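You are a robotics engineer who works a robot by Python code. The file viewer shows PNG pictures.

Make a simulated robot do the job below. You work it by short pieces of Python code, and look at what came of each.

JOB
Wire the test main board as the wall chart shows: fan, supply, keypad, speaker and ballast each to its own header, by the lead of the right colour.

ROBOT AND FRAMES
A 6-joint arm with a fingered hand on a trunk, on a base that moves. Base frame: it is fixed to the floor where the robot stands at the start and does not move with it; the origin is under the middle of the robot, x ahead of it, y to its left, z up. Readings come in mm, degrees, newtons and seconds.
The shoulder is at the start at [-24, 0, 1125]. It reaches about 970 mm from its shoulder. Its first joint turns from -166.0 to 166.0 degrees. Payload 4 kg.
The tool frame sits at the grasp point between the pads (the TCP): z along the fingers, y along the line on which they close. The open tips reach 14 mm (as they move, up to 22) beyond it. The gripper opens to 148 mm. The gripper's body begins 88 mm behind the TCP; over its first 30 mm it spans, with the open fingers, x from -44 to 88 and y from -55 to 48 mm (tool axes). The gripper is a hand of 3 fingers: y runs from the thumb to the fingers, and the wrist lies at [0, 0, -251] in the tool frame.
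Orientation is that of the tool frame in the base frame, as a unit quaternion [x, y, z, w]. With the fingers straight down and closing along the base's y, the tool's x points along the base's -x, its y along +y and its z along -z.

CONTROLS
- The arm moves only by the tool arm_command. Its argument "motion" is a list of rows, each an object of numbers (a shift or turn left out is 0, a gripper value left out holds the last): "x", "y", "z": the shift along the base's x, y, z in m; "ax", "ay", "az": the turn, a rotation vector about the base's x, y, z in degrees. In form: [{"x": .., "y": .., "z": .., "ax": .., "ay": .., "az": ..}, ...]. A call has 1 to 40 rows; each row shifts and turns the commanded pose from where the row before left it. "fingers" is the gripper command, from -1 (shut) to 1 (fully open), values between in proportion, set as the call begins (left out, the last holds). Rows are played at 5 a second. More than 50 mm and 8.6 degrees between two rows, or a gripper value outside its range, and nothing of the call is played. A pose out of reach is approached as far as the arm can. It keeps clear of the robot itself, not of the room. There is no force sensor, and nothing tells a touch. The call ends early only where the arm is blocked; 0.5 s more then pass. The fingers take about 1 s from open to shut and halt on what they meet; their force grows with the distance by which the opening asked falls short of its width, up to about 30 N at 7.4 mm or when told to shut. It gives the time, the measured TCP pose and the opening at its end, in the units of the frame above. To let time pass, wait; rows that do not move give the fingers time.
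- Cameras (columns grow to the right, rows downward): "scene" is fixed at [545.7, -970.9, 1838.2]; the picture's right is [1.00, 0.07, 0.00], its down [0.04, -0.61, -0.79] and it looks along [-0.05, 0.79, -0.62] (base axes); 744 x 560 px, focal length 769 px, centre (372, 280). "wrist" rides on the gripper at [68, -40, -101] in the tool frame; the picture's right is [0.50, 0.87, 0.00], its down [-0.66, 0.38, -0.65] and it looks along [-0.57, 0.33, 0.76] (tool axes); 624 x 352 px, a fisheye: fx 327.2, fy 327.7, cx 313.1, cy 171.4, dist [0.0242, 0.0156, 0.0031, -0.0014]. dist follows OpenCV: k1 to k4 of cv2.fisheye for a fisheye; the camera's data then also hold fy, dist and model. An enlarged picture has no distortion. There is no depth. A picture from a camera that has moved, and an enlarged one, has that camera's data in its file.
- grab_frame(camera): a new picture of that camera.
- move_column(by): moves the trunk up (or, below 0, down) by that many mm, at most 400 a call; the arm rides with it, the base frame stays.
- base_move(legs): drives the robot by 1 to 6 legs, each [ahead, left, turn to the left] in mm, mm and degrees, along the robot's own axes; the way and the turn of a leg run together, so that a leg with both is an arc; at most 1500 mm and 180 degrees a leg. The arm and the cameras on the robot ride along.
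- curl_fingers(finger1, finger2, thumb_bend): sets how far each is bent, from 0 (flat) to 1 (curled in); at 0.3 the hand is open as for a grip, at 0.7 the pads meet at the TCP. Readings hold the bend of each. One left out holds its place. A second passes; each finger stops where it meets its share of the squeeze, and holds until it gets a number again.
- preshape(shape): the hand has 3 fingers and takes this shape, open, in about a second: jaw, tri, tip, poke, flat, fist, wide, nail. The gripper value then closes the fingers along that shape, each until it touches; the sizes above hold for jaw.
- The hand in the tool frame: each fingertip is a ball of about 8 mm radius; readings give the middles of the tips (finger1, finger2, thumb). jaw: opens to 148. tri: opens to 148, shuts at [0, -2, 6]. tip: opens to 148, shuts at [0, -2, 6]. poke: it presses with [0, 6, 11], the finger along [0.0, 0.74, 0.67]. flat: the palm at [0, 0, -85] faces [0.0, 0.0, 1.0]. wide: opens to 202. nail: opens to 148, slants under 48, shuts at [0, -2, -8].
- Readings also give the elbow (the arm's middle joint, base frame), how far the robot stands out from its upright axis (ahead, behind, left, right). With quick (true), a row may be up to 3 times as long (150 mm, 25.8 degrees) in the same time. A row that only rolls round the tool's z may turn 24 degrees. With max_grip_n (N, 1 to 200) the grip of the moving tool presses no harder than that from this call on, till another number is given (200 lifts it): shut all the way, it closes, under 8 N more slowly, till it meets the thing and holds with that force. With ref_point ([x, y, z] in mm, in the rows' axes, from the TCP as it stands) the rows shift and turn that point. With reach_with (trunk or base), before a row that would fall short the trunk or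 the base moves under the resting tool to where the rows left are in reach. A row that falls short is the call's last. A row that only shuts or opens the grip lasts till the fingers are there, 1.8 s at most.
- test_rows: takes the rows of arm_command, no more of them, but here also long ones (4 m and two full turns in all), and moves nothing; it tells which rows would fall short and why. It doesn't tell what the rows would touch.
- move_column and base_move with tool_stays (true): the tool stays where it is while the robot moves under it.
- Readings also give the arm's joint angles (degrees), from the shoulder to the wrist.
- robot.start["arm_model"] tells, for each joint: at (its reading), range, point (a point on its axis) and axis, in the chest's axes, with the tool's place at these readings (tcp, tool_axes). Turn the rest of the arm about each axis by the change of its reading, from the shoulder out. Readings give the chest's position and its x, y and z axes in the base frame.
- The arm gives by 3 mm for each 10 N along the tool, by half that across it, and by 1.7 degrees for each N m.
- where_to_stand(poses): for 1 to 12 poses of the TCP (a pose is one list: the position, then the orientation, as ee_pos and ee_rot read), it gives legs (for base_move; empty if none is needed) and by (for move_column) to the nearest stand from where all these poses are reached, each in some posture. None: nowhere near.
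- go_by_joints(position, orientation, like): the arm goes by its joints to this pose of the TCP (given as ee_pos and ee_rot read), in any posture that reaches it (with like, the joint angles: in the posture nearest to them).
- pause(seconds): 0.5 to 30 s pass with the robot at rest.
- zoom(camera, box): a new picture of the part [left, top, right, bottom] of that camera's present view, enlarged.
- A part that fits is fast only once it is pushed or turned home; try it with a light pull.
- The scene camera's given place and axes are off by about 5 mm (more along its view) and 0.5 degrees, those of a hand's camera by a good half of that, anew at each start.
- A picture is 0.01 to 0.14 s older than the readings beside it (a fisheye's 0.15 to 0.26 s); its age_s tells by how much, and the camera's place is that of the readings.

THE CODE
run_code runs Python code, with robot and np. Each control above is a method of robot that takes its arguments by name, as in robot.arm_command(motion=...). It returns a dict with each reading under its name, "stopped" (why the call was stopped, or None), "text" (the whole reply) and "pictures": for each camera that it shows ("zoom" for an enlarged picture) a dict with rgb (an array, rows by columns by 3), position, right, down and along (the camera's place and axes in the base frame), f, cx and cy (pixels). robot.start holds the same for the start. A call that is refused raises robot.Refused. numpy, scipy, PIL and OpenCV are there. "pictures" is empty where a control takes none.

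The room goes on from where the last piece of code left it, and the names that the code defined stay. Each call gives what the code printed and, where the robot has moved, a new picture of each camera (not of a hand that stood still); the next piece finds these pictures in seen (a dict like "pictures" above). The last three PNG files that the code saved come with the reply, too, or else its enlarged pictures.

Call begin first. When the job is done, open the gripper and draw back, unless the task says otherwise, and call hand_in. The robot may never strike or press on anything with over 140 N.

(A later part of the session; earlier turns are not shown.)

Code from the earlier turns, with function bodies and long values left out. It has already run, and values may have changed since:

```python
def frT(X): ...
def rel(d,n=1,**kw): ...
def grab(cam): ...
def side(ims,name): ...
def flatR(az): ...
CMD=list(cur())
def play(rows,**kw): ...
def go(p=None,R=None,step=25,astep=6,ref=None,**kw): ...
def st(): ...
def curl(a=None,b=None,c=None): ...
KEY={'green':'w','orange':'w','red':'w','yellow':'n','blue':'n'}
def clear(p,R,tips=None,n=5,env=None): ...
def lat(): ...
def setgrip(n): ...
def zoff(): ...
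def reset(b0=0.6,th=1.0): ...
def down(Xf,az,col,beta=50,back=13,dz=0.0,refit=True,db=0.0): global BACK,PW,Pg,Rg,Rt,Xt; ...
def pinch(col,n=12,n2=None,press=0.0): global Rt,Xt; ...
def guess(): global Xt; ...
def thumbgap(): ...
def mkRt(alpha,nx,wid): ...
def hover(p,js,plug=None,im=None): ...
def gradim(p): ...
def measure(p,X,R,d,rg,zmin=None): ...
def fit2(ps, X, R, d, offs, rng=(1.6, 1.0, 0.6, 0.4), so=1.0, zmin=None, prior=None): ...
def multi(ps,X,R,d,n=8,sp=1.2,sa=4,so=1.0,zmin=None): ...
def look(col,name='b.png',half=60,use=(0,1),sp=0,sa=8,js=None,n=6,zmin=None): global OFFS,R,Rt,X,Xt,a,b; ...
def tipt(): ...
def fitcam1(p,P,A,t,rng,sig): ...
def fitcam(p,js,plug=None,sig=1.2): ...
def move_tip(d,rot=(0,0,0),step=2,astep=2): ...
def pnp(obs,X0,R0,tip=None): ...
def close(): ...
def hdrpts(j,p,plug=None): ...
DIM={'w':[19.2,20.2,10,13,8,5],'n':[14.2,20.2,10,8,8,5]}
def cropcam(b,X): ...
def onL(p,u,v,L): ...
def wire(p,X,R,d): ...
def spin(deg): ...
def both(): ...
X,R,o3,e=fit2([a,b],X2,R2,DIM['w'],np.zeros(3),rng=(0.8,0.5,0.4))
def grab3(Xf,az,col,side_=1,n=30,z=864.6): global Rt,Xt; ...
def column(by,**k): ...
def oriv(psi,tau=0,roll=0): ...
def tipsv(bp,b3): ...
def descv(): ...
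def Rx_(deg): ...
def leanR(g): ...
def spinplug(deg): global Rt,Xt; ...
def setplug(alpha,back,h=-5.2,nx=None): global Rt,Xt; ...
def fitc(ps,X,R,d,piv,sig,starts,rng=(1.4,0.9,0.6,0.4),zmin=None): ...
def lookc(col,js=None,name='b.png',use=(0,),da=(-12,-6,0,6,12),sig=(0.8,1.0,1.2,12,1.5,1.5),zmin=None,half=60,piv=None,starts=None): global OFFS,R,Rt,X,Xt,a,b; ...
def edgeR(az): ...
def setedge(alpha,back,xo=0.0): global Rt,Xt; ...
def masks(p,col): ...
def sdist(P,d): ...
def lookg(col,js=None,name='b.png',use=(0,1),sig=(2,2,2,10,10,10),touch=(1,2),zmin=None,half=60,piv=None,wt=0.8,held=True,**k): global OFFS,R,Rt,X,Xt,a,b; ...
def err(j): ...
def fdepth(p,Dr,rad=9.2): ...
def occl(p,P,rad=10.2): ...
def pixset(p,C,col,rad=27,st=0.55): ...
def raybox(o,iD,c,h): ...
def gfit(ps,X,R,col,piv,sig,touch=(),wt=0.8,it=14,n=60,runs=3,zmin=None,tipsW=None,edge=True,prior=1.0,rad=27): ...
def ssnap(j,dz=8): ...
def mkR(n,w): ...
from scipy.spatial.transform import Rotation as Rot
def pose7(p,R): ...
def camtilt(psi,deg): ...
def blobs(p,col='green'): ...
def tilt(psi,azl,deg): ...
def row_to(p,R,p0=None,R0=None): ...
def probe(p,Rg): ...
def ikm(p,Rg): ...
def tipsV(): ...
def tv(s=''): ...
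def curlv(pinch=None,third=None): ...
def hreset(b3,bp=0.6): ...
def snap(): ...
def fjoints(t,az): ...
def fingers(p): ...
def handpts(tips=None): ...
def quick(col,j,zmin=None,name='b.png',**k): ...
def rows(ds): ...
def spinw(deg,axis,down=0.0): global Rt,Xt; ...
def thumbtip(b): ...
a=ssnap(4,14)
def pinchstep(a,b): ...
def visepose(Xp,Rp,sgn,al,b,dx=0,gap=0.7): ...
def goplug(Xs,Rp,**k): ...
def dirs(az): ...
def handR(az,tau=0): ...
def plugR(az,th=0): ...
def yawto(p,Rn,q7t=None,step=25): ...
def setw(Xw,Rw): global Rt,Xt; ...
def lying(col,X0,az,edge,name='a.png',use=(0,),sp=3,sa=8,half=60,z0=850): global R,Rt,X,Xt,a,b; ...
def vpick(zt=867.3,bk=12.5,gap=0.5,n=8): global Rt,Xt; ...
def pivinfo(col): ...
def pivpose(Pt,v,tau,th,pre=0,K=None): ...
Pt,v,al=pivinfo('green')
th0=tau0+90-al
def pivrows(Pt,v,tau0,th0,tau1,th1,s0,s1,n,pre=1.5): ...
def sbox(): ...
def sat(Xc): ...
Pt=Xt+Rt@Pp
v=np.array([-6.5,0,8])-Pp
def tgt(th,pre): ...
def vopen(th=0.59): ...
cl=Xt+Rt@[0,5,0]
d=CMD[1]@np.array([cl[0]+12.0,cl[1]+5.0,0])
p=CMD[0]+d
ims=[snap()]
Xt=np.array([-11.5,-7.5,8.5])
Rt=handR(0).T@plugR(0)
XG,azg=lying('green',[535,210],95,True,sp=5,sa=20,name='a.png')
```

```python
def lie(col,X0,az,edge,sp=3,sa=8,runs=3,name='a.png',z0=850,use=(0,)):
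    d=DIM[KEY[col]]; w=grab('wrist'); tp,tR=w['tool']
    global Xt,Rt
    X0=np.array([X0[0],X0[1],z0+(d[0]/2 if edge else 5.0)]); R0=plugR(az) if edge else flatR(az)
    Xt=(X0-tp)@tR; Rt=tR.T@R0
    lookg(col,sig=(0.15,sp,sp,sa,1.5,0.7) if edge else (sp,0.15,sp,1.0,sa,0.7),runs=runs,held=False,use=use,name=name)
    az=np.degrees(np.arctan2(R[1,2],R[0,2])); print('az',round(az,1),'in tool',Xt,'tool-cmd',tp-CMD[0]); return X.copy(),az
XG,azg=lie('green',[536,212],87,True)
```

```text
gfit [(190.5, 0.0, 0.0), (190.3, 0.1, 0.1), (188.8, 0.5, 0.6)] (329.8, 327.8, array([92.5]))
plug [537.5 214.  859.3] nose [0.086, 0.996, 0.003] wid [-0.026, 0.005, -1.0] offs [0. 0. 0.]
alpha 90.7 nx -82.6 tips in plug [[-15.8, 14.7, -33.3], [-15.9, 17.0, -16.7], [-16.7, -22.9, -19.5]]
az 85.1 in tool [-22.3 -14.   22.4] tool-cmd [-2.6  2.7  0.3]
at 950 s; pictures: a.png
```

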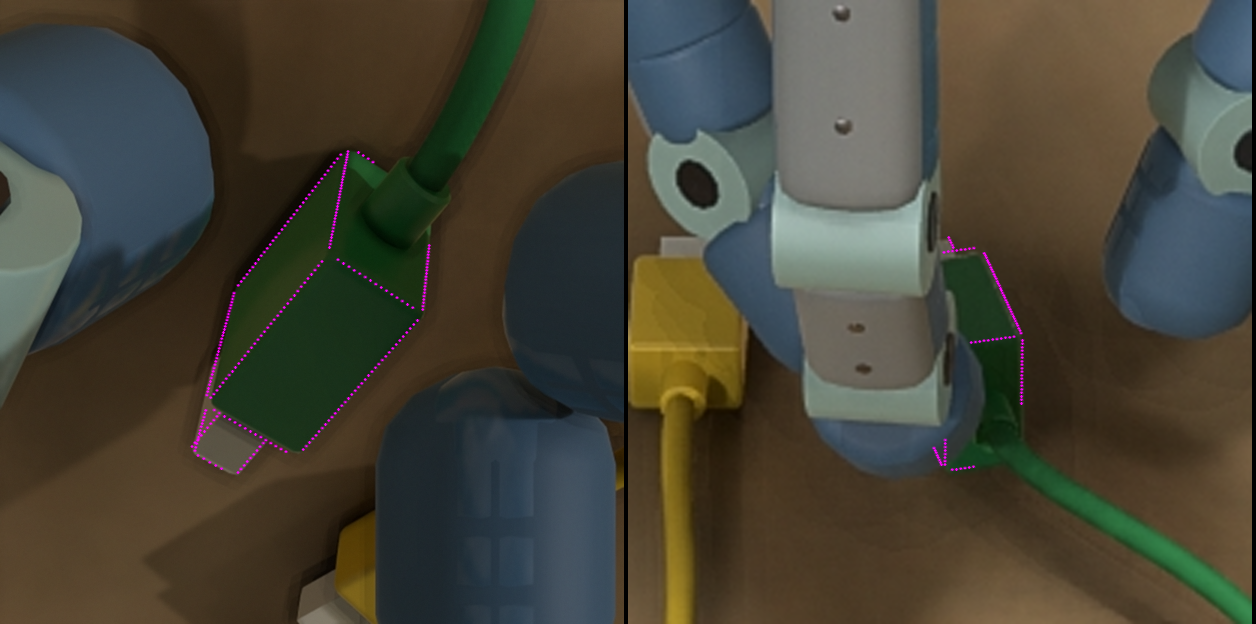

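```python
def align(az):
    global Xt,Rt
    Xw=CMD[0]+CMD[1]@Xt; Rw=CMD[1]@Rt; Rn=handR(az); a_,l_=dirs(az)
    p=Xw-10*a_+l_*11; p[2]=CMD[0][2]; go(p,Rn,step=6,astep=5); Xt=(Xw-CMD[0])@Rn; Rt=Rn.T@Rw
align(azg); curl(None,None,0.6)
XG,azg=lie('green',XG,azg,True,sp=2,sa=4,runs=2)
vpick(zt=867.0,bk=10.2)
rel([0,0,20],3)
lookg('green',sig=(1.5,1.2,1.5,4,4,4),runs=2); print(Xt,pivinfo('green'))
```

```text
gfit [(163.8, 0.0, 0.0), (163.7, 0.0, 0.0)] (281.4, 276.0, array([81.3]))
plug [538.9 213.1 859.9] nose [0.095, 0.996, 0.005] wid [-0.017, 0.007, -1.0] offs [0. 0. 0.]
alpha 96.5 nx -88.9 tips in plug [[-15.5, 16.1, -19.1], [-15.7, 16.5, -2.4], [-15.9, -15.6, -9.9]]
az 84.6 in tool [-10.  -11.6  22. ] tool-cmd [-1.8  1.8  0.6]
t 955.4 p [528.4 202.6 866.7] -cmd [-3.2  0.9 -0.1] [0.2 0.1 0.6] q [-19.9, 15.6, 0.0, 105.5, -5.0, 48.5, -153.1] tips [[8.6, 7.4, 4.9], [-8.6, 6.2, 5.5], [0.7, -15.5, 6.8]] [0.68, 0.68, 0.67]
gfit [(243.9, 0.0, 0.0), (243.5, 0.5, 1.3)] (430.8, 417.6, array([57.3, 61.5]))
plug [537.2 214.1 877.7] nose [0.099, 0.995, -0.013] wid [-0.04, -0.009, -0.999] offs [-0.4  0.4  0.3]
alpha 57.1 nx -88.4 tips in plug [[-2.7, 12.2, -20.3], [-1.3, 14.1, -2.5], [-1.2, -10.1, -11.1]]
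[-11.3  -7.8   8.9] (array([-0.2, -7.6,  7.5]), array([-5.3,  0. , 19.1]), np.float64(89.12071479475318))
at 956 s; pictures: scene, wrist, a.png, b.png
```

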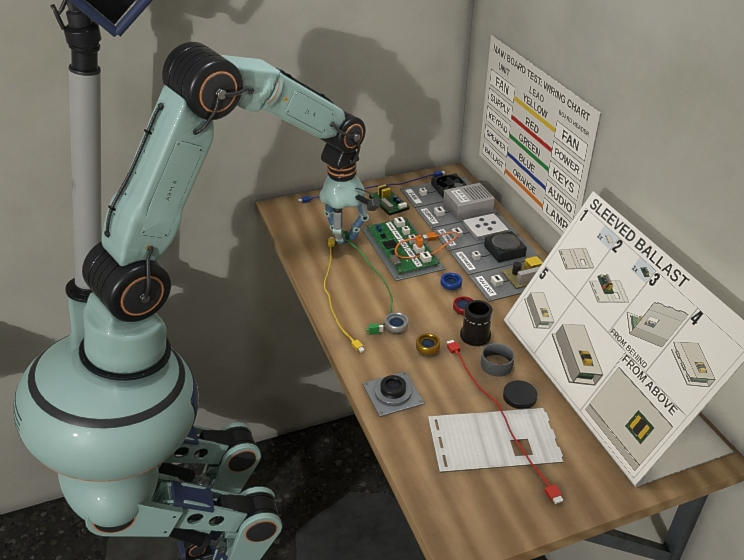

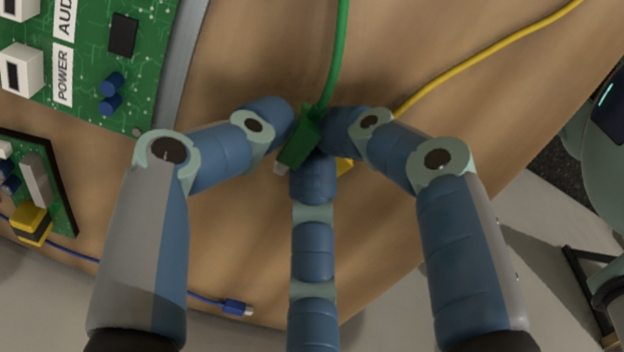

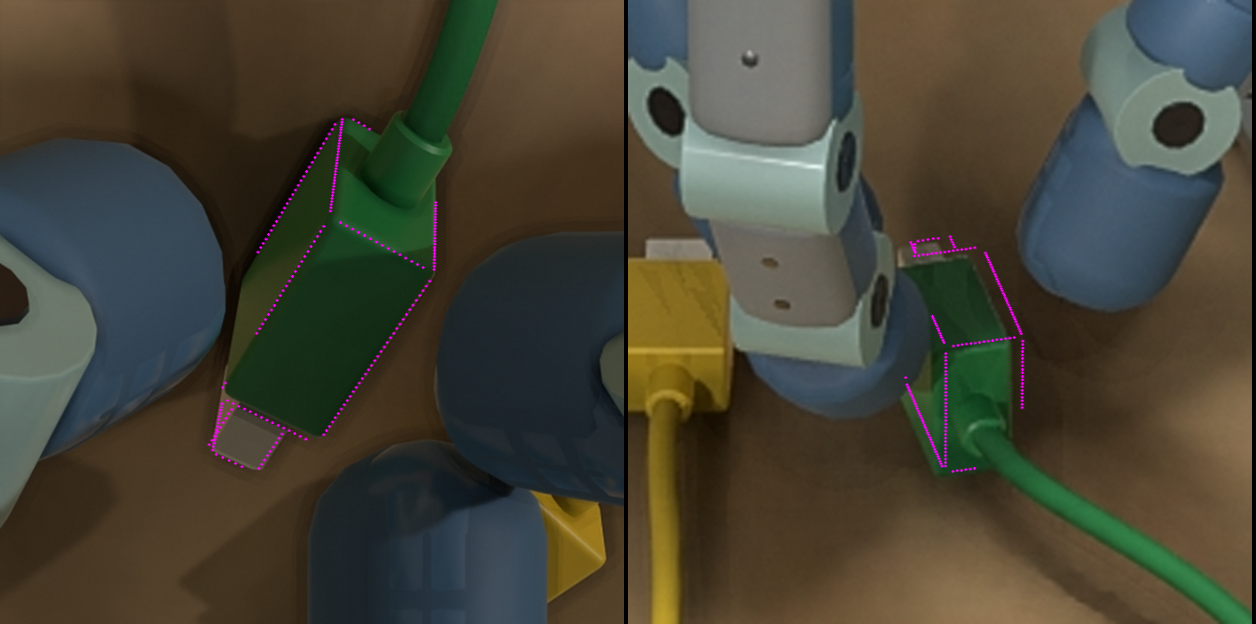

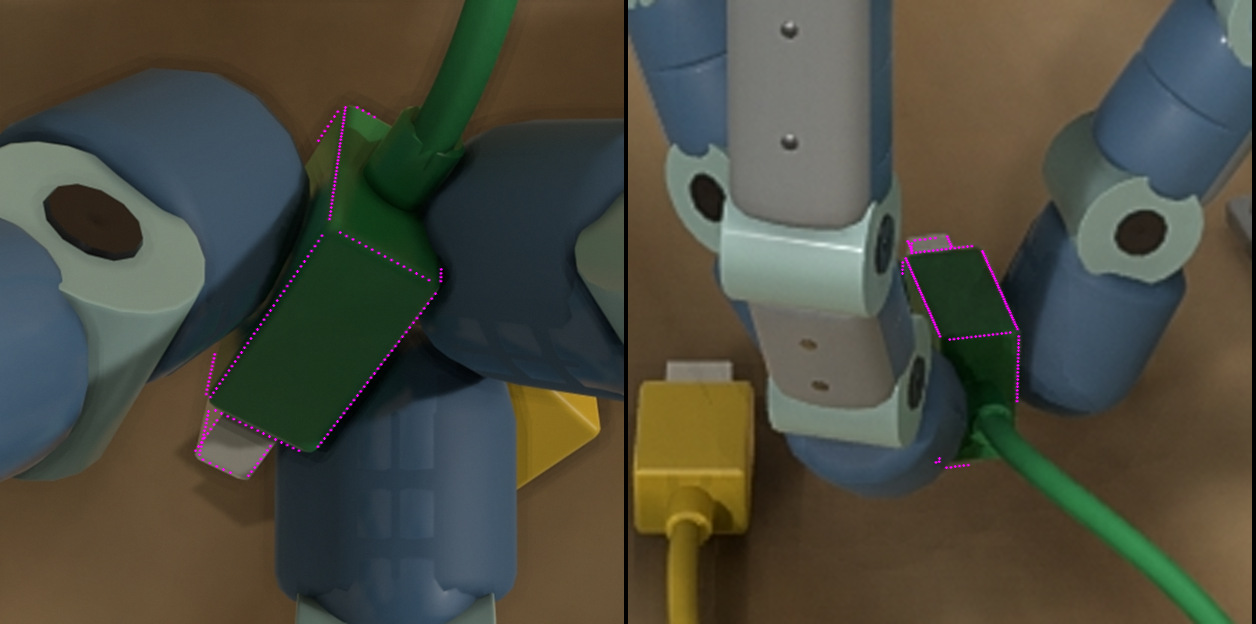

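```python
AZF=90; KF=np.array([605.6,80,872.2]); OFF=np.array([-1,2,0.3])
def topivot(col,tau0=58):
    global Pt,v,al,th0
    Pt,v,al=pivinfo(col); th0=tau0+90-al
    p1,R1=pivpose(Pt,v,tau0,th0,-6,KF-OFF)
    print(ikm(p1,R1),clear(p1,R1,n=3)); p2,R2=pivpose(Pt,v,12,95,1,KF-OFF); print(ikm(p2,R2),clear(p2,R2,n=3))
    return p1,R1
p1,R1=topivot('green'); tau0=58
rel([0,0,35],3)
go(p1+[-8,0,35],R1,step=12,astep=5)
go(p1,R1,step=6); st()
lookg('green',sig=(1,1,1,3,3,3),runs=2); print('corner',X+R@[-6.5,0,8],pivinfo('green'),'tool-cmd',a['tool'][0]-CMD[0])
```

```text
[[-24.0, 36.0, 0.0, 87.0, -55.0, 85.0, -130.0]] [('f2.0', 'usb', 4.7), ('f2.1', 'usb', 6.0), ('f2.0', 'pcb', 7.4)]
[[-9.0, 20.0, 0.0, 93.0, -16.0, 59.0, -163.0]] [('f2.0', 'usb', 8.2), ('f3.0', 'usb', 8.2), ('f1.0', 'usb', 15.6)]
t 962.4 p [597.3  66.9 889.2] -cmd [-1.7  3.1 -0.5] [0.  0.4 0.3] q [-24.3, 35.8, 0.0, 87.4, -55.1, 85.7, -130.5] tips [[8.6, 4.8, 5.4], [-9.2, 6.3, 7.0], [0.0, -17.6, 7.9]] [0.69, 0.69, 0.67]
gfit [(258.5, 0.0, 0.0), (258.2, 0.0, 0.1)] (459.9, 450.5, array([72.5, 51.1]))
plug [604.3  65.2 876.1] nose [0.008, 0.512, -0.859] wid [-0.063, -0.857, -0.511] offs [-0.3  0.1 -0. ]
alpha 36.4 nx -88.5 tips in plug [[-1.4, 12.6, -19.7], [-0.1, 14.3, -1.9], [-0.5, -9.8, -10.7]]
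corner [604.8  74.8 872.6] (array([-0.2, -7.8,  7.3]), array([-6. ,  0. , 18.7]), np.float64(88.78354444034181)) tool-cmd [-2.6  2.3 -0.1]
at 962 s; pictures: scene, wrist, b.png
```

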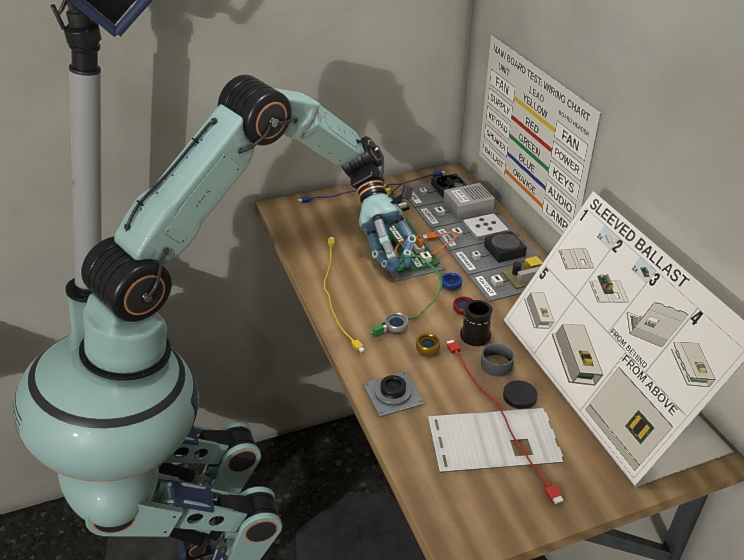

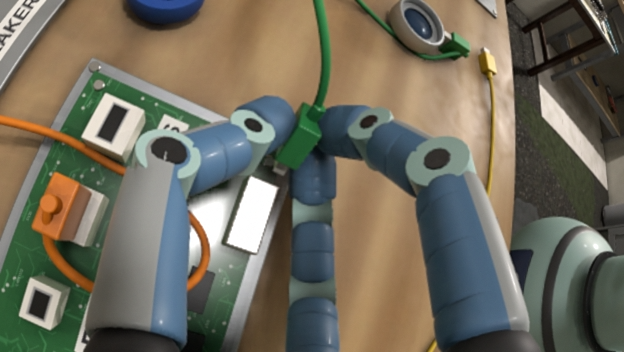

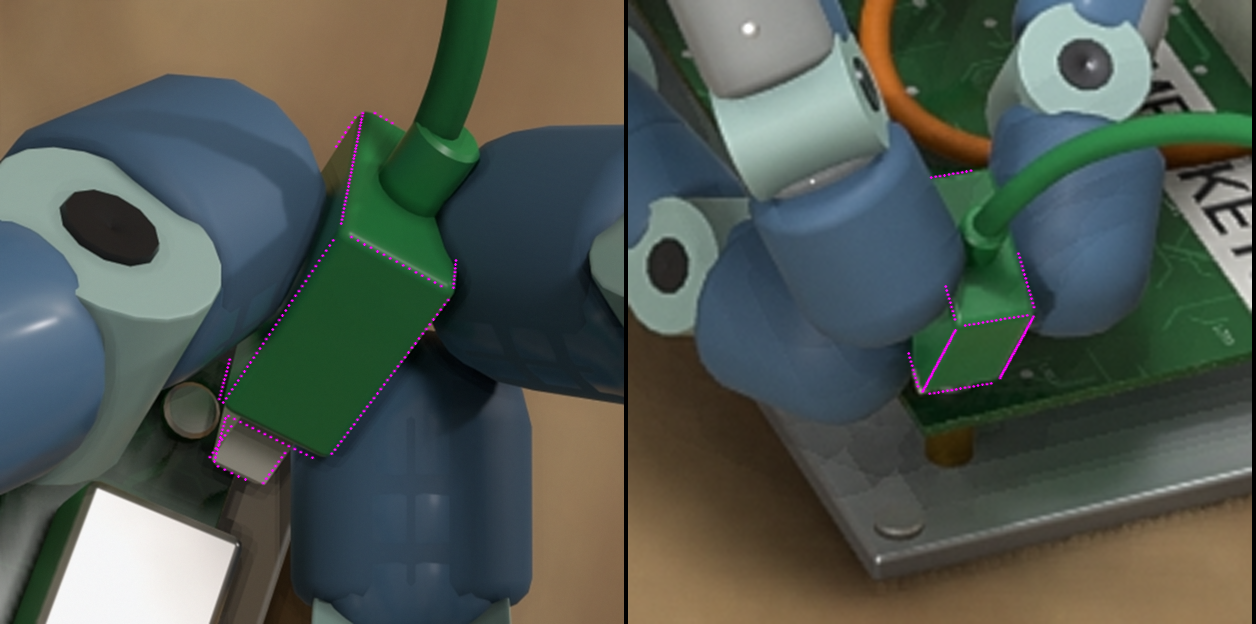

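```python
def pivrows(Pt,v,tau0,th0,tau1,th1,s0,s1,n,pre=1.0):
    out=[]; p0,R0=CMD[0].copy(),CMD[1].copy()
    for s in np.linspace(s0,s1,n+1)[1:]:
        p,Rh=pivpose(Pt,v,tau0+(tau1-tau0)*s,th0+(th1-th0)*s,pre,KF-OFF)
        d=frT(p-p0)/1000; w=frT(np.degrees(Rot.from_matrix(Rh@R0.T).as_rotvec()))
        out.append(dict(zip(('x','y','z','ax','ay','az'),map(float,np.r_[d,w])))); p0,R0=p,Rh
    return out
def dopivot(col,tau1=12,th1=96,n=6,pre=1.0):
    global Xt,Rt
    setgrip(n); go(*pivpose(Pt,v,tau0,th0,-1,KF-OFF),step=2); ims=[snap()]; ims2=[]
    for s0,s1 in ((0,0.5),(0.5,1)):
        play(pivrows(Pt,v,tau0,th0,tau1,th1,s0,s1,7,pre)); ims.append(snap()); ims2.append(sbox())
    side(ims[1:]+ims2,'a.png'); st()
    go(CMD[0]-dirs(AZF)[0]*4,None); rel([0,0,16],2)
    tw=DIM[KEY[col]][3]; Rt=handR(90,tau1).T@plugR(90,th1-3); Xt=Pt-Rt@(np.array([-tw/2,0,8])-v)
    lookg(col,sig=(2,1.5,2,5,6,6),runs=3); print(Xt,pivinfo(col))
OFF=np.array([-1.7,2.3,0]); dopivot('green')
```

```text
t 967.6 p [595.8  79.2 898.8] -cmd [-3.9  2.5 -0.4] [0.  0.1 0.6] q [-9.6, 19.2, 0.0, 93.2, -15.9, 59.3, -162.9] tips [[8.9, 5.6, 6.2], [-8.3, 7.4, 5.8], [-0.5, -13.6, 6.1]] [0.68, 0.69, 0.68]
gfit [(142.9, 0.0, 0.0), (125.5, 0.6, 8.0), (116.0, 0.9, 8.2)] (246.3, 248.4, array([31.1, 38.1]))
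plug [600.3  65.5 897.6] nose [-0.047, -0.12, -0.992] wid [0.265, -0.959, 0.103] offs [ 0.1 -0.2 -0.2]
alpha -2.7 nx -5.1 tips in plug [[0.7, 10.9, -12.8], [-18.6, 5.4, -10.0], [-4.5, -6.9, -12.9]]
[ 5.1 -4.5 19.1] (array([ 1.9, -3.9,  5.8]), array([-2. ,  0. , 20.9]), np.float64(5.065623659430942))
at 970 s; pictures: scene, wrist, a.png, b.png
```

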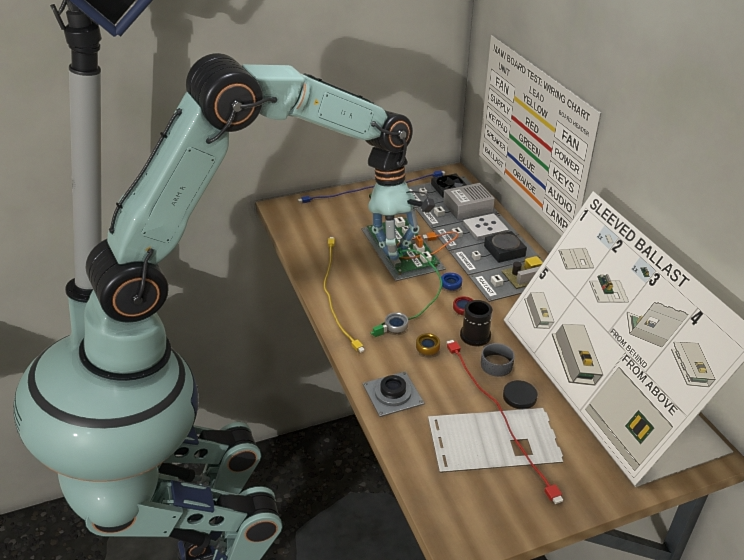

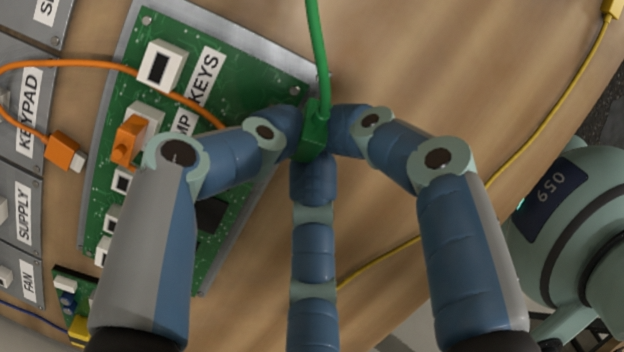

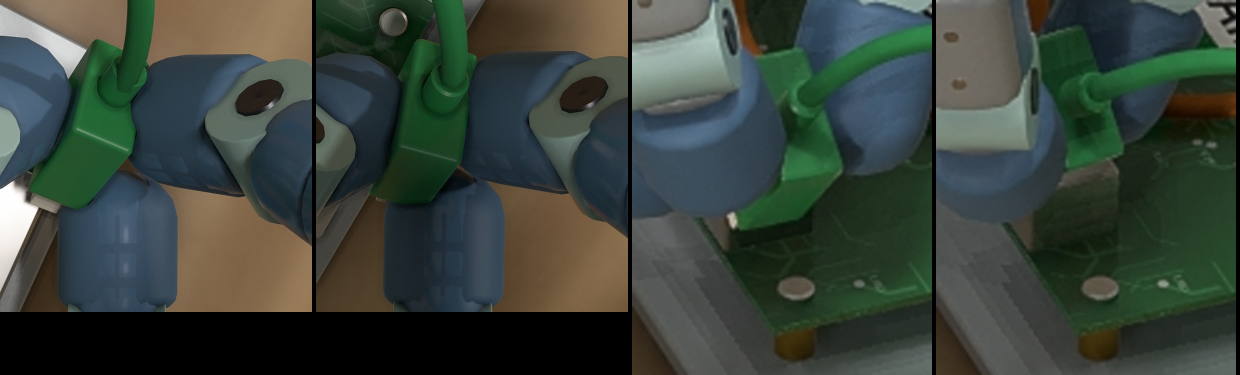

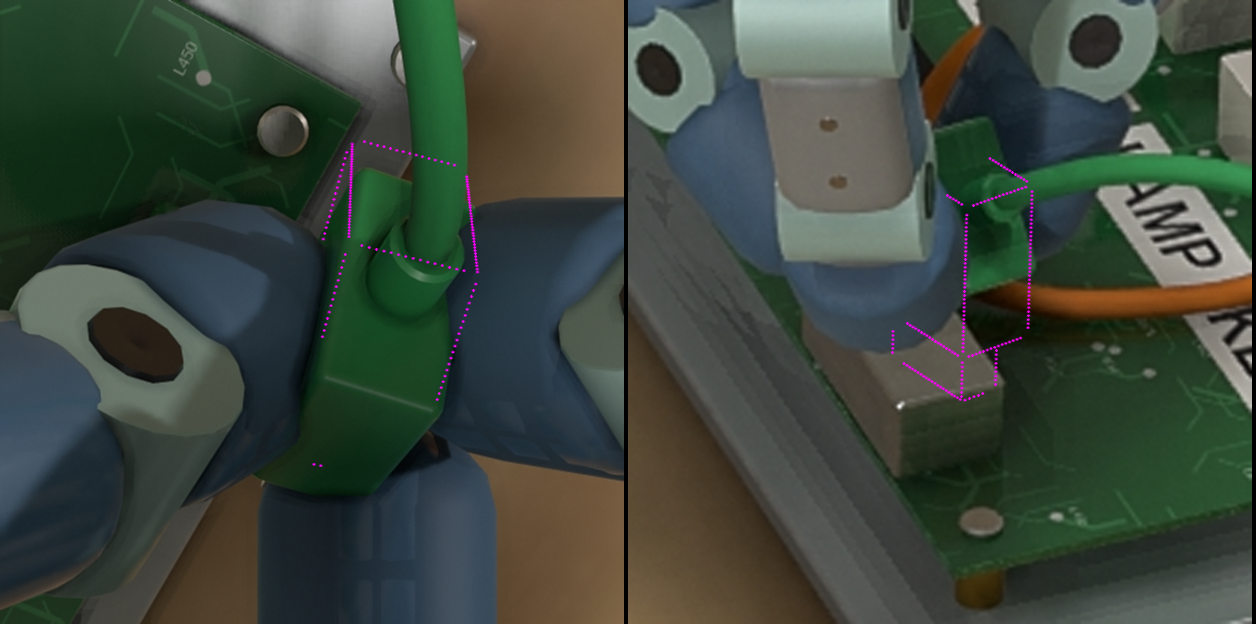

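```python
Rt=handR(90,0).T@plugR(90,32); Xt=np.array([0,-6.5,7])+Rt[:,2]*10
lookg('green',sig=(2,1.5,2,5,10,6),runs=4); print(Xt,pivinfo('green'))
```

```text
gfit [(164.0, 0.0, 0.0), (163.7, 0.2, 0.6), (163.1, 0.2, 0.4), (162.2, 0.2, 0.4)] (276.8, 272.3, array([57.3, 25.1]))
plug [599.3  77.1 902.8] nose [-0.171, 0.753, -0.636] wid [0.074, -0.634, -0.77] offs [ 0.1 -0.1 -0.1]
alpha -19.2 nx -60.4 tips in plug [[1.4, 11.5, -14.1], [-7.0, 7.6, 3.9], [-2.1, -5.9, -8.4]]
[-5.2 -3.6 11.7] (array([ 1.1, -4.8,  5.9]), array([-4.4,  0. , 16.4]), np.float64(61.77843954500542))
at 970 s; pictures: b.png
```

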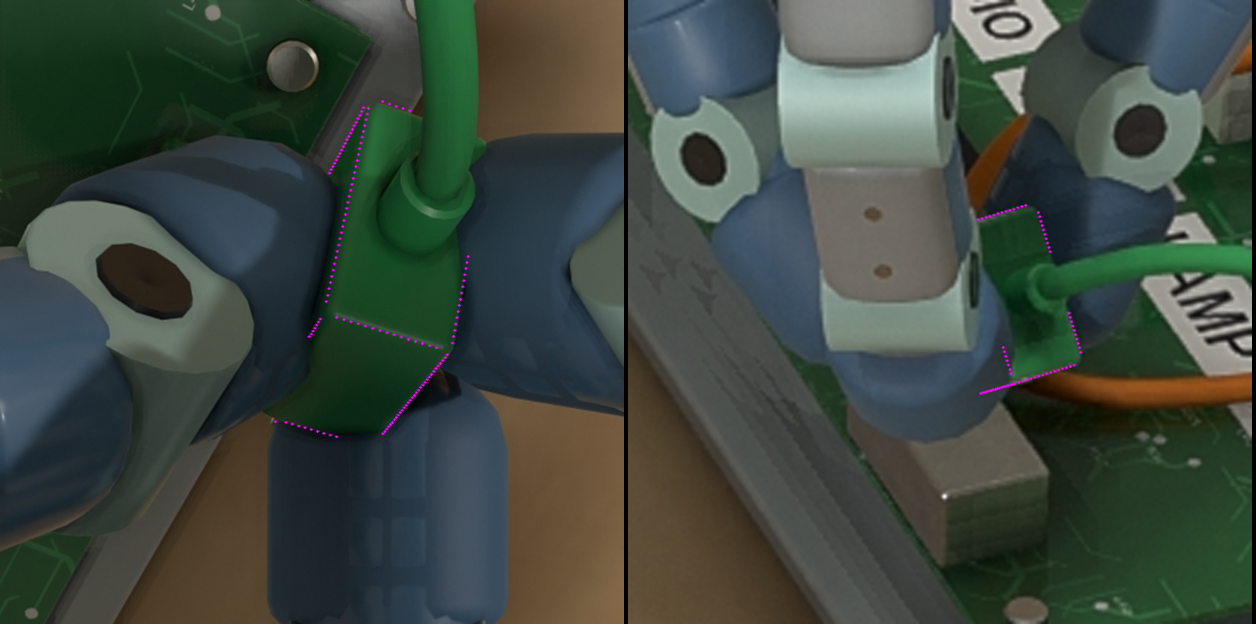

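```python
def laydown(P,az,zt=868,tau=0):
    go([P[0],P[1],905],handR(az,tau),step=12,astep=5); go([P[0],P[1],zt],handR(az),step=5,astep=5)
    curl(None,None,0.57); go(CMD[0]+dirs(az)[1]*3,None); rel([0,0,14],2)
rel([-10,0,15],2)
laydown([528,205],85)
XG,azg=lie('green',[536,212],87,True,sp=4,sa=12)
```

```text
gfit [(187.9, 0.0, 0.0), (186.6, 0.4, 1.1), (186.6, 0.4, 1.0)] (314.2, 312.7, array([95.3]))
plug [532.8 214.3 861. ] nose [-0.021, 0.999, 0.037] wid [-0.004, 0.037, -0.999] offs [0. 0. 0.]
alpha -109.9 nx -84.0 tips in plug [[-17.2, 15.4, -14.3], [-16.3, 14.5, 1.9], [-16.5, -23.1, -9.8]]
az 91.2 in tool [-8.3 -9.7 21.8] tool-cmd [-2.4  1.5  0.8]
at 978 s; pictures: scene, wrist, a.png
```

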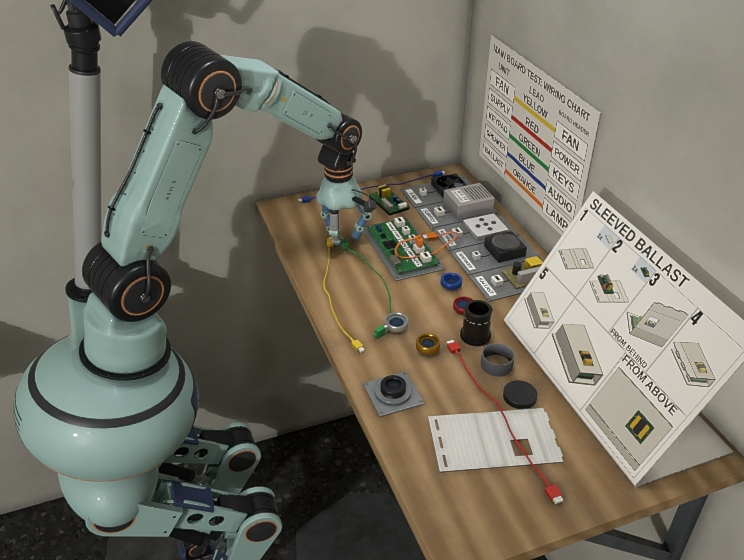

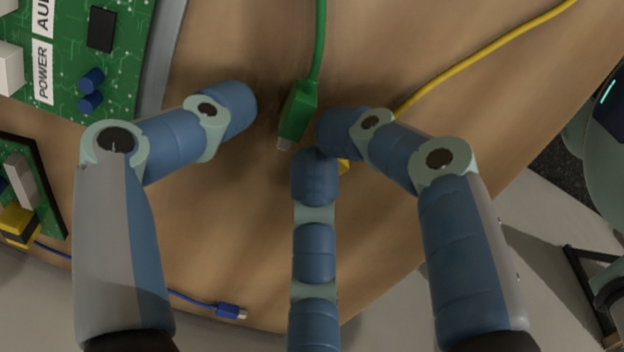

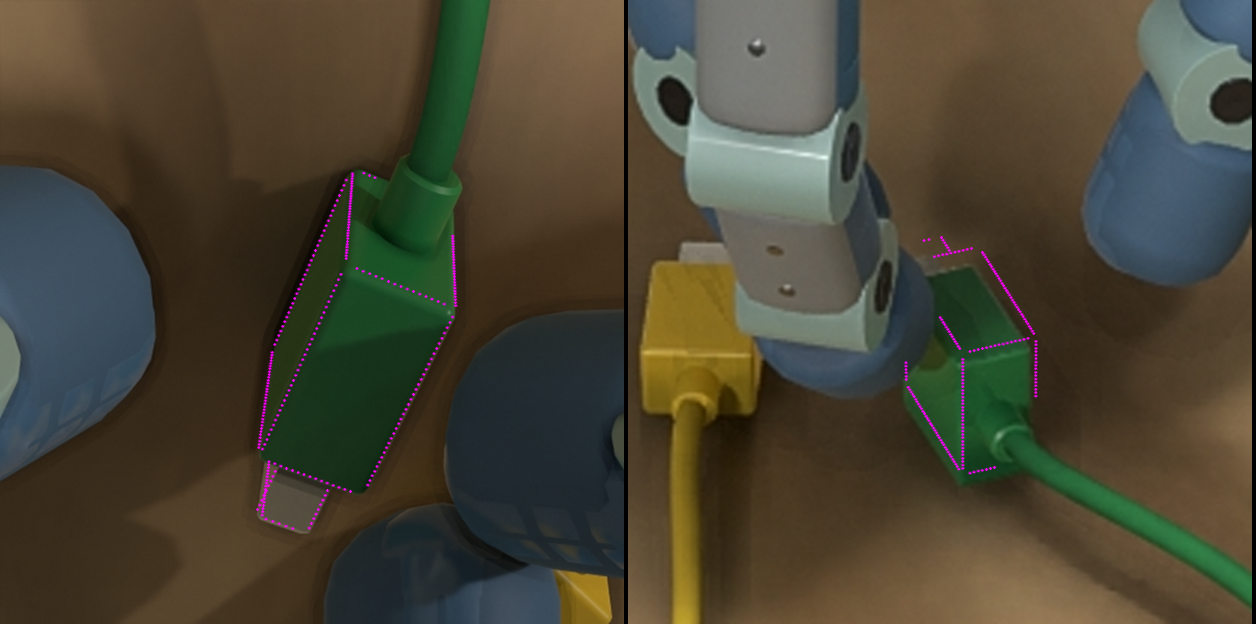

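```python
vopen(0.6); align(azg)
XG,azg=lie('green',XG,azg,True,sp=2,sa=4,runs=2)
vpick(zt=866.7,bk=11.0)
rel([0,0,20],3)
lookg('green',sig=(1.5,1.2,1.5,4,4,4),runs=2); print(Xt,pivinfo('green'))
KF=np.array([605.6,80,870.0]); tau0=70
p1,R1=topivot('green',tau0); print(clear(p1,R1,n=8))
```

```text
[0.69, 0.69, 0.6] [[8.1, 4.2, 5.1], [-8.1, 4.9, 5.5], [-0.1, -27.2, 5.7]]
gfit [(163.0, 0.0, 0.0), (162.9, 0.0, 0.1)] (282.6, 278.6, array([79.8]))
plug [533.1 213.1 859.8] nose [-0.024, 1.0, 0.011] wid [-0.018, 0.01, -1.0] offs [0. 0. 0.]
alpha 154.7 nx -89.5 tips in plug [[-17.7, 16.0, -16.6], [-17.2, 16.7, -0.4], [-17.5, -15.4, -8.3]]
az 91.4 in tool [ -8.6 -11.6  22.9] tool-cmd [-2.8  1.7  0.7]
t 983.8 p [525.5 202.6 868.3] -cmd [-2.2  2.5  1.9] [0.  0.2 0.4] q [-20.0, 15.0, 0.0, 106.4, -5.0, 48.2, -159.0] tips [[7.8, 5.8, 5.7], [-8.2, 5.1, 5.3], [-0.2, -17.2, 7.1]] [0.69, 0.69, 0.66]
gfit [(179.7, 0.0, 0.0), (179.5, 0.2, 0.7)] (333.4, 322.2, array([56.5, 27.1]))
plug [531.  213.9 877.4] nose [-0.021, 1.0, -0.023] wid [-0.109, -0.025, -0.994] offs [-0.6  0.1 -0.2]
alpha 19.0 nx -88.6 tips in plug [[-1.8, 12.5, -20.5], [-2.7, 12.1, -2.4], [-1.7, -8.9, -11.5]]
[-11.2  -7.2  10.1] (array([ 0.3, -7.3,  8.1]), array([-4.8,  0. , 19.5]), np.float64(88.6386209173295))
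[[-26.0, 42.0, 0.0, 84.0, -62.0, 95.0, -127.0]] [('f2.0', 'usb', 1.2), ('f2.1', 'usb', 3.4), ('f2.2', 'table', 4.0)]
[[-9.0, 20.0, 0.0, 93.0, -16.0, 59.0, -163.0]] [('f3.0', 'usb', 6.0), ('f2.0', 'usb', 7.0), ('f1.0', 'usb', 13.7)]
[('f2.0', 'usb', 1.2), ('f2.1', 'usb', 3.4), ('f2.2', 'table', 4.0), ('f2.1', 'pcb', 4.1), ('f2.1', 'base', 4.2), ('f2.0', 'pcb', 4.6), ('f2.1', 'table', 5.1), ('f2.2', 'base', 5.8)]
at 985 s; pictures: scene, wrist, a.png, b.png
```

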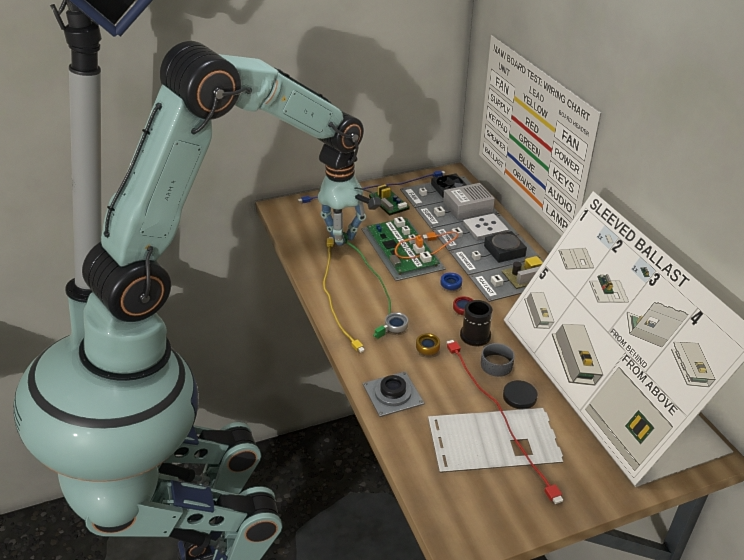

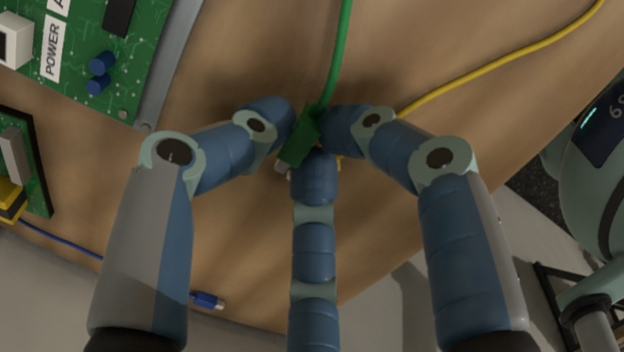

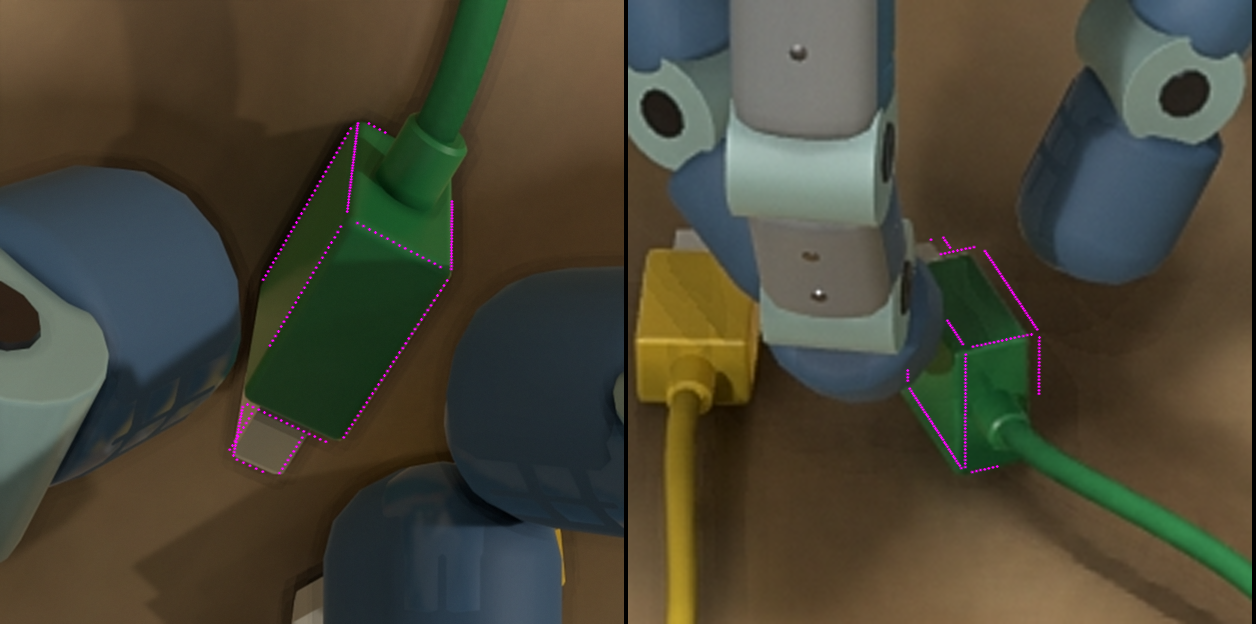

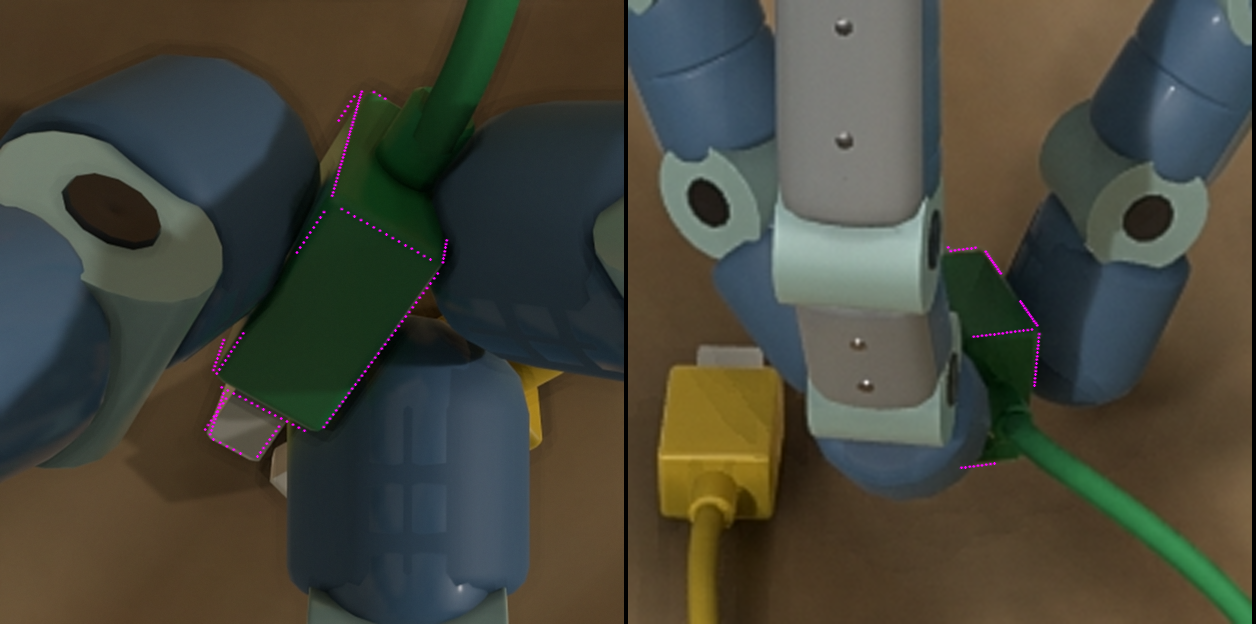

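```python
tau0=68; KF=np.array([605.3,80,870.2]); p1,R1=topivot('green',tau0)
rel([0,0,35],3)
go(p1+[-10,0,35],R1,step=12,astep=5)
go(p1+[-3,0,8],R1,step=6); go(p1,R1,step=4); st()
lookg('green',sig=(1,1,1,3,3,3),runs=2); print('corner',X+R@[-6.5,0,8],pivinfo('green'),'tool-cmd',a['tool'][0]-CMD[0])
```

```text
[[-26.0, 41.0, 0.0, 85.0, -60.0, 93.0, -127.0]] [('f2.0', 'usb', 1.6), ('f2.1', 'usb', 3.7), ('f2.1', 'pcb', 4.6)]
[[-9.0, 20.0, 0.0, 93.0, -16.0, 59.0, -163.0]] [('f3.0', 'usb', 6.2), ('f2.0', 'usb', 7.3), ('f1.0', 'usb', 14.0)]
t 991.5 p [597.7  71.2 890.3] -cmd [-2.   3.2  0.8] [-0.   0.5  0.2] q [-26.2, 41.1, 0.0, 84.7, -60.3, 93.6, -127.6] tips [[10.6, 5.6, 6.4], [-9.0, 4.5, 6.1], [0.4, -16.2, 9.1]] [0.68, 0.69, 0.68]
gfit [(278.8, 0.0, 0.0), (277.8, 0.1, 0.6)] (504.5, 491.1, array([66.7, 64.9]))
plug [603.7  65.8 876.5] nose [-0.017, 0.38, -0.925] wid [-0.142, -0.916, -0.374] offs [-0.5  0.2 -0. ]
alpha -131.6 nx -89.4 tips in plug [[-1.8, 13.0, -21.6], [-2.1, 11.8, -2.0], [-2.1, -9.1, -11.5]]
corner [604.4  74.8 871.5] (array([ 0.5, -7.2,  7.8]), array([-4.4,  0. , 19.5]), np.float64(90.38190807498238)) tool-cmd [-2.8  2.8  0.9]
at 992 s; pictures: scene, wrist, b.png
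```

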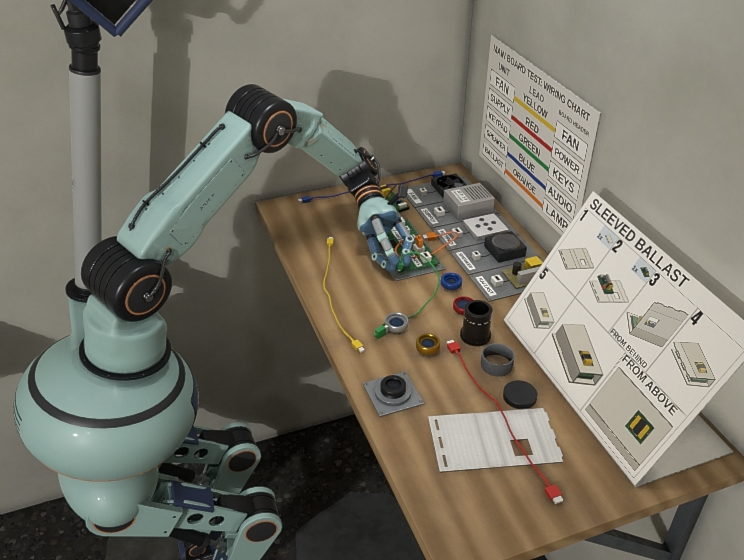

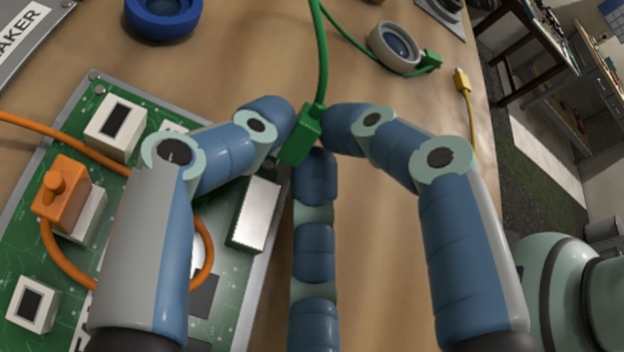

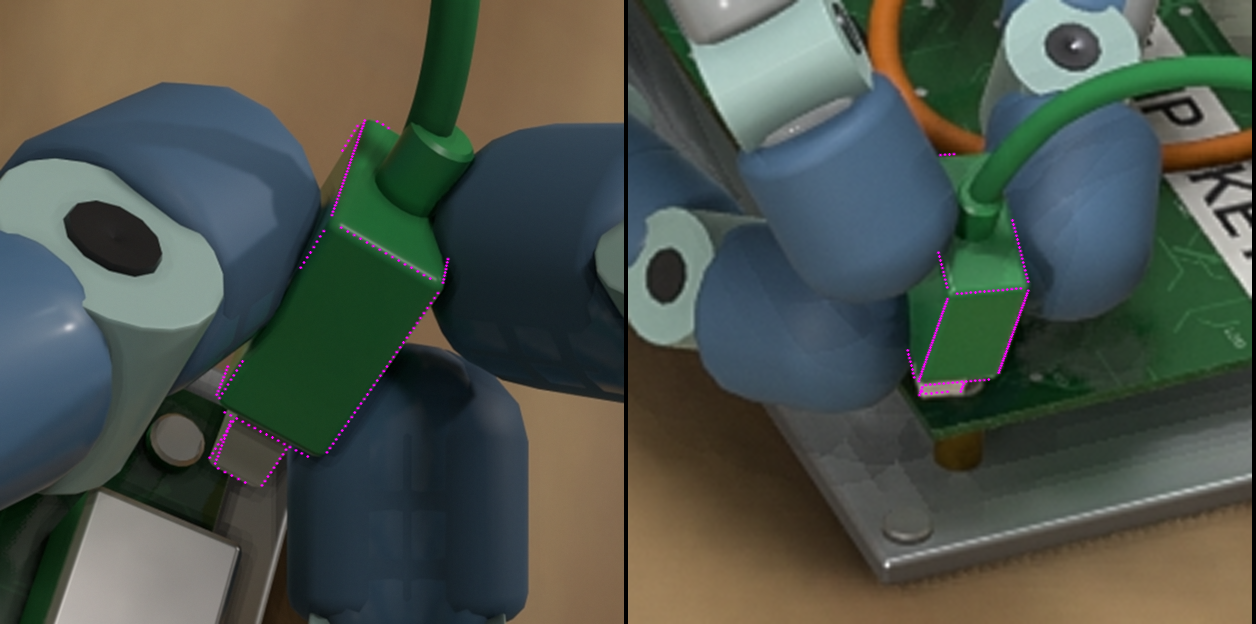

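```python
OFF=np.array([-2,2.6,1.2]); setgrip(5)
go(*pivpose(Pt,v,tau0,th0,-1,KF-OFF),step=2); ims=[];ims2=[]
for s0,s1 in ((0,0.25),(0.25,0.5)):
    play(pivrows(Pt,v,tau0,th0,12,96,s0,s1,4,1.0)); ims.append(snap()); ims2.append(sbox())
side(ims+ims2,'a.png'); st()
Rt=handR(90,40).T@plugR(90,78); Xt=Pt-Rt@(np.array([-6.5,0,8])-v)
lookg('green',sig=(2,1.5,2,5,8,6),runs=3); print('corner',X+R@[-6.5,0,8],pivinfo('green'))
```

```text
t 995.6 p [596.6  78.5 894.5] -cmd [-3.4  1.9  0.7] [-0.   0.3  0.4] q [-21.0, 27.9, 0.0, 89.6, -42.9, 74.3, -139.2] tips [[7.2, 4.0, 5.0], [-7.7, 3.8, 6.2], [0.0, -15.8, 7.7]] [0.7, 0.69, 0.68]
gfit [(226.2, 0.0, 0.0), (225.8, 0.1, 0.2), (225.3, 0.0, 0.1)] (386.8, 376.2, array([44.7, 69.7]))
plug [602.7  72.3 877.7] nose [-0.075, 0.203, -0.976] wid [-0.068, -0.978, -0.198] offs [ 0.2 -0.1 -0.1]
alpha -6.3 nx -51.6 tips in plug [[-0.6, 11.9, -17.0], [-8.9, 11.5, -4.6], [-4.5, -8.1, -11.1]]
corner [602.5  80.3 871.1] (array([ 0.1, -7.7,  6.9]), array([-2. ,  0. , 19.1]), np.float64(51.750203267931525))
at 996 s; pictures: scene, wrist, a.png, b.png
```

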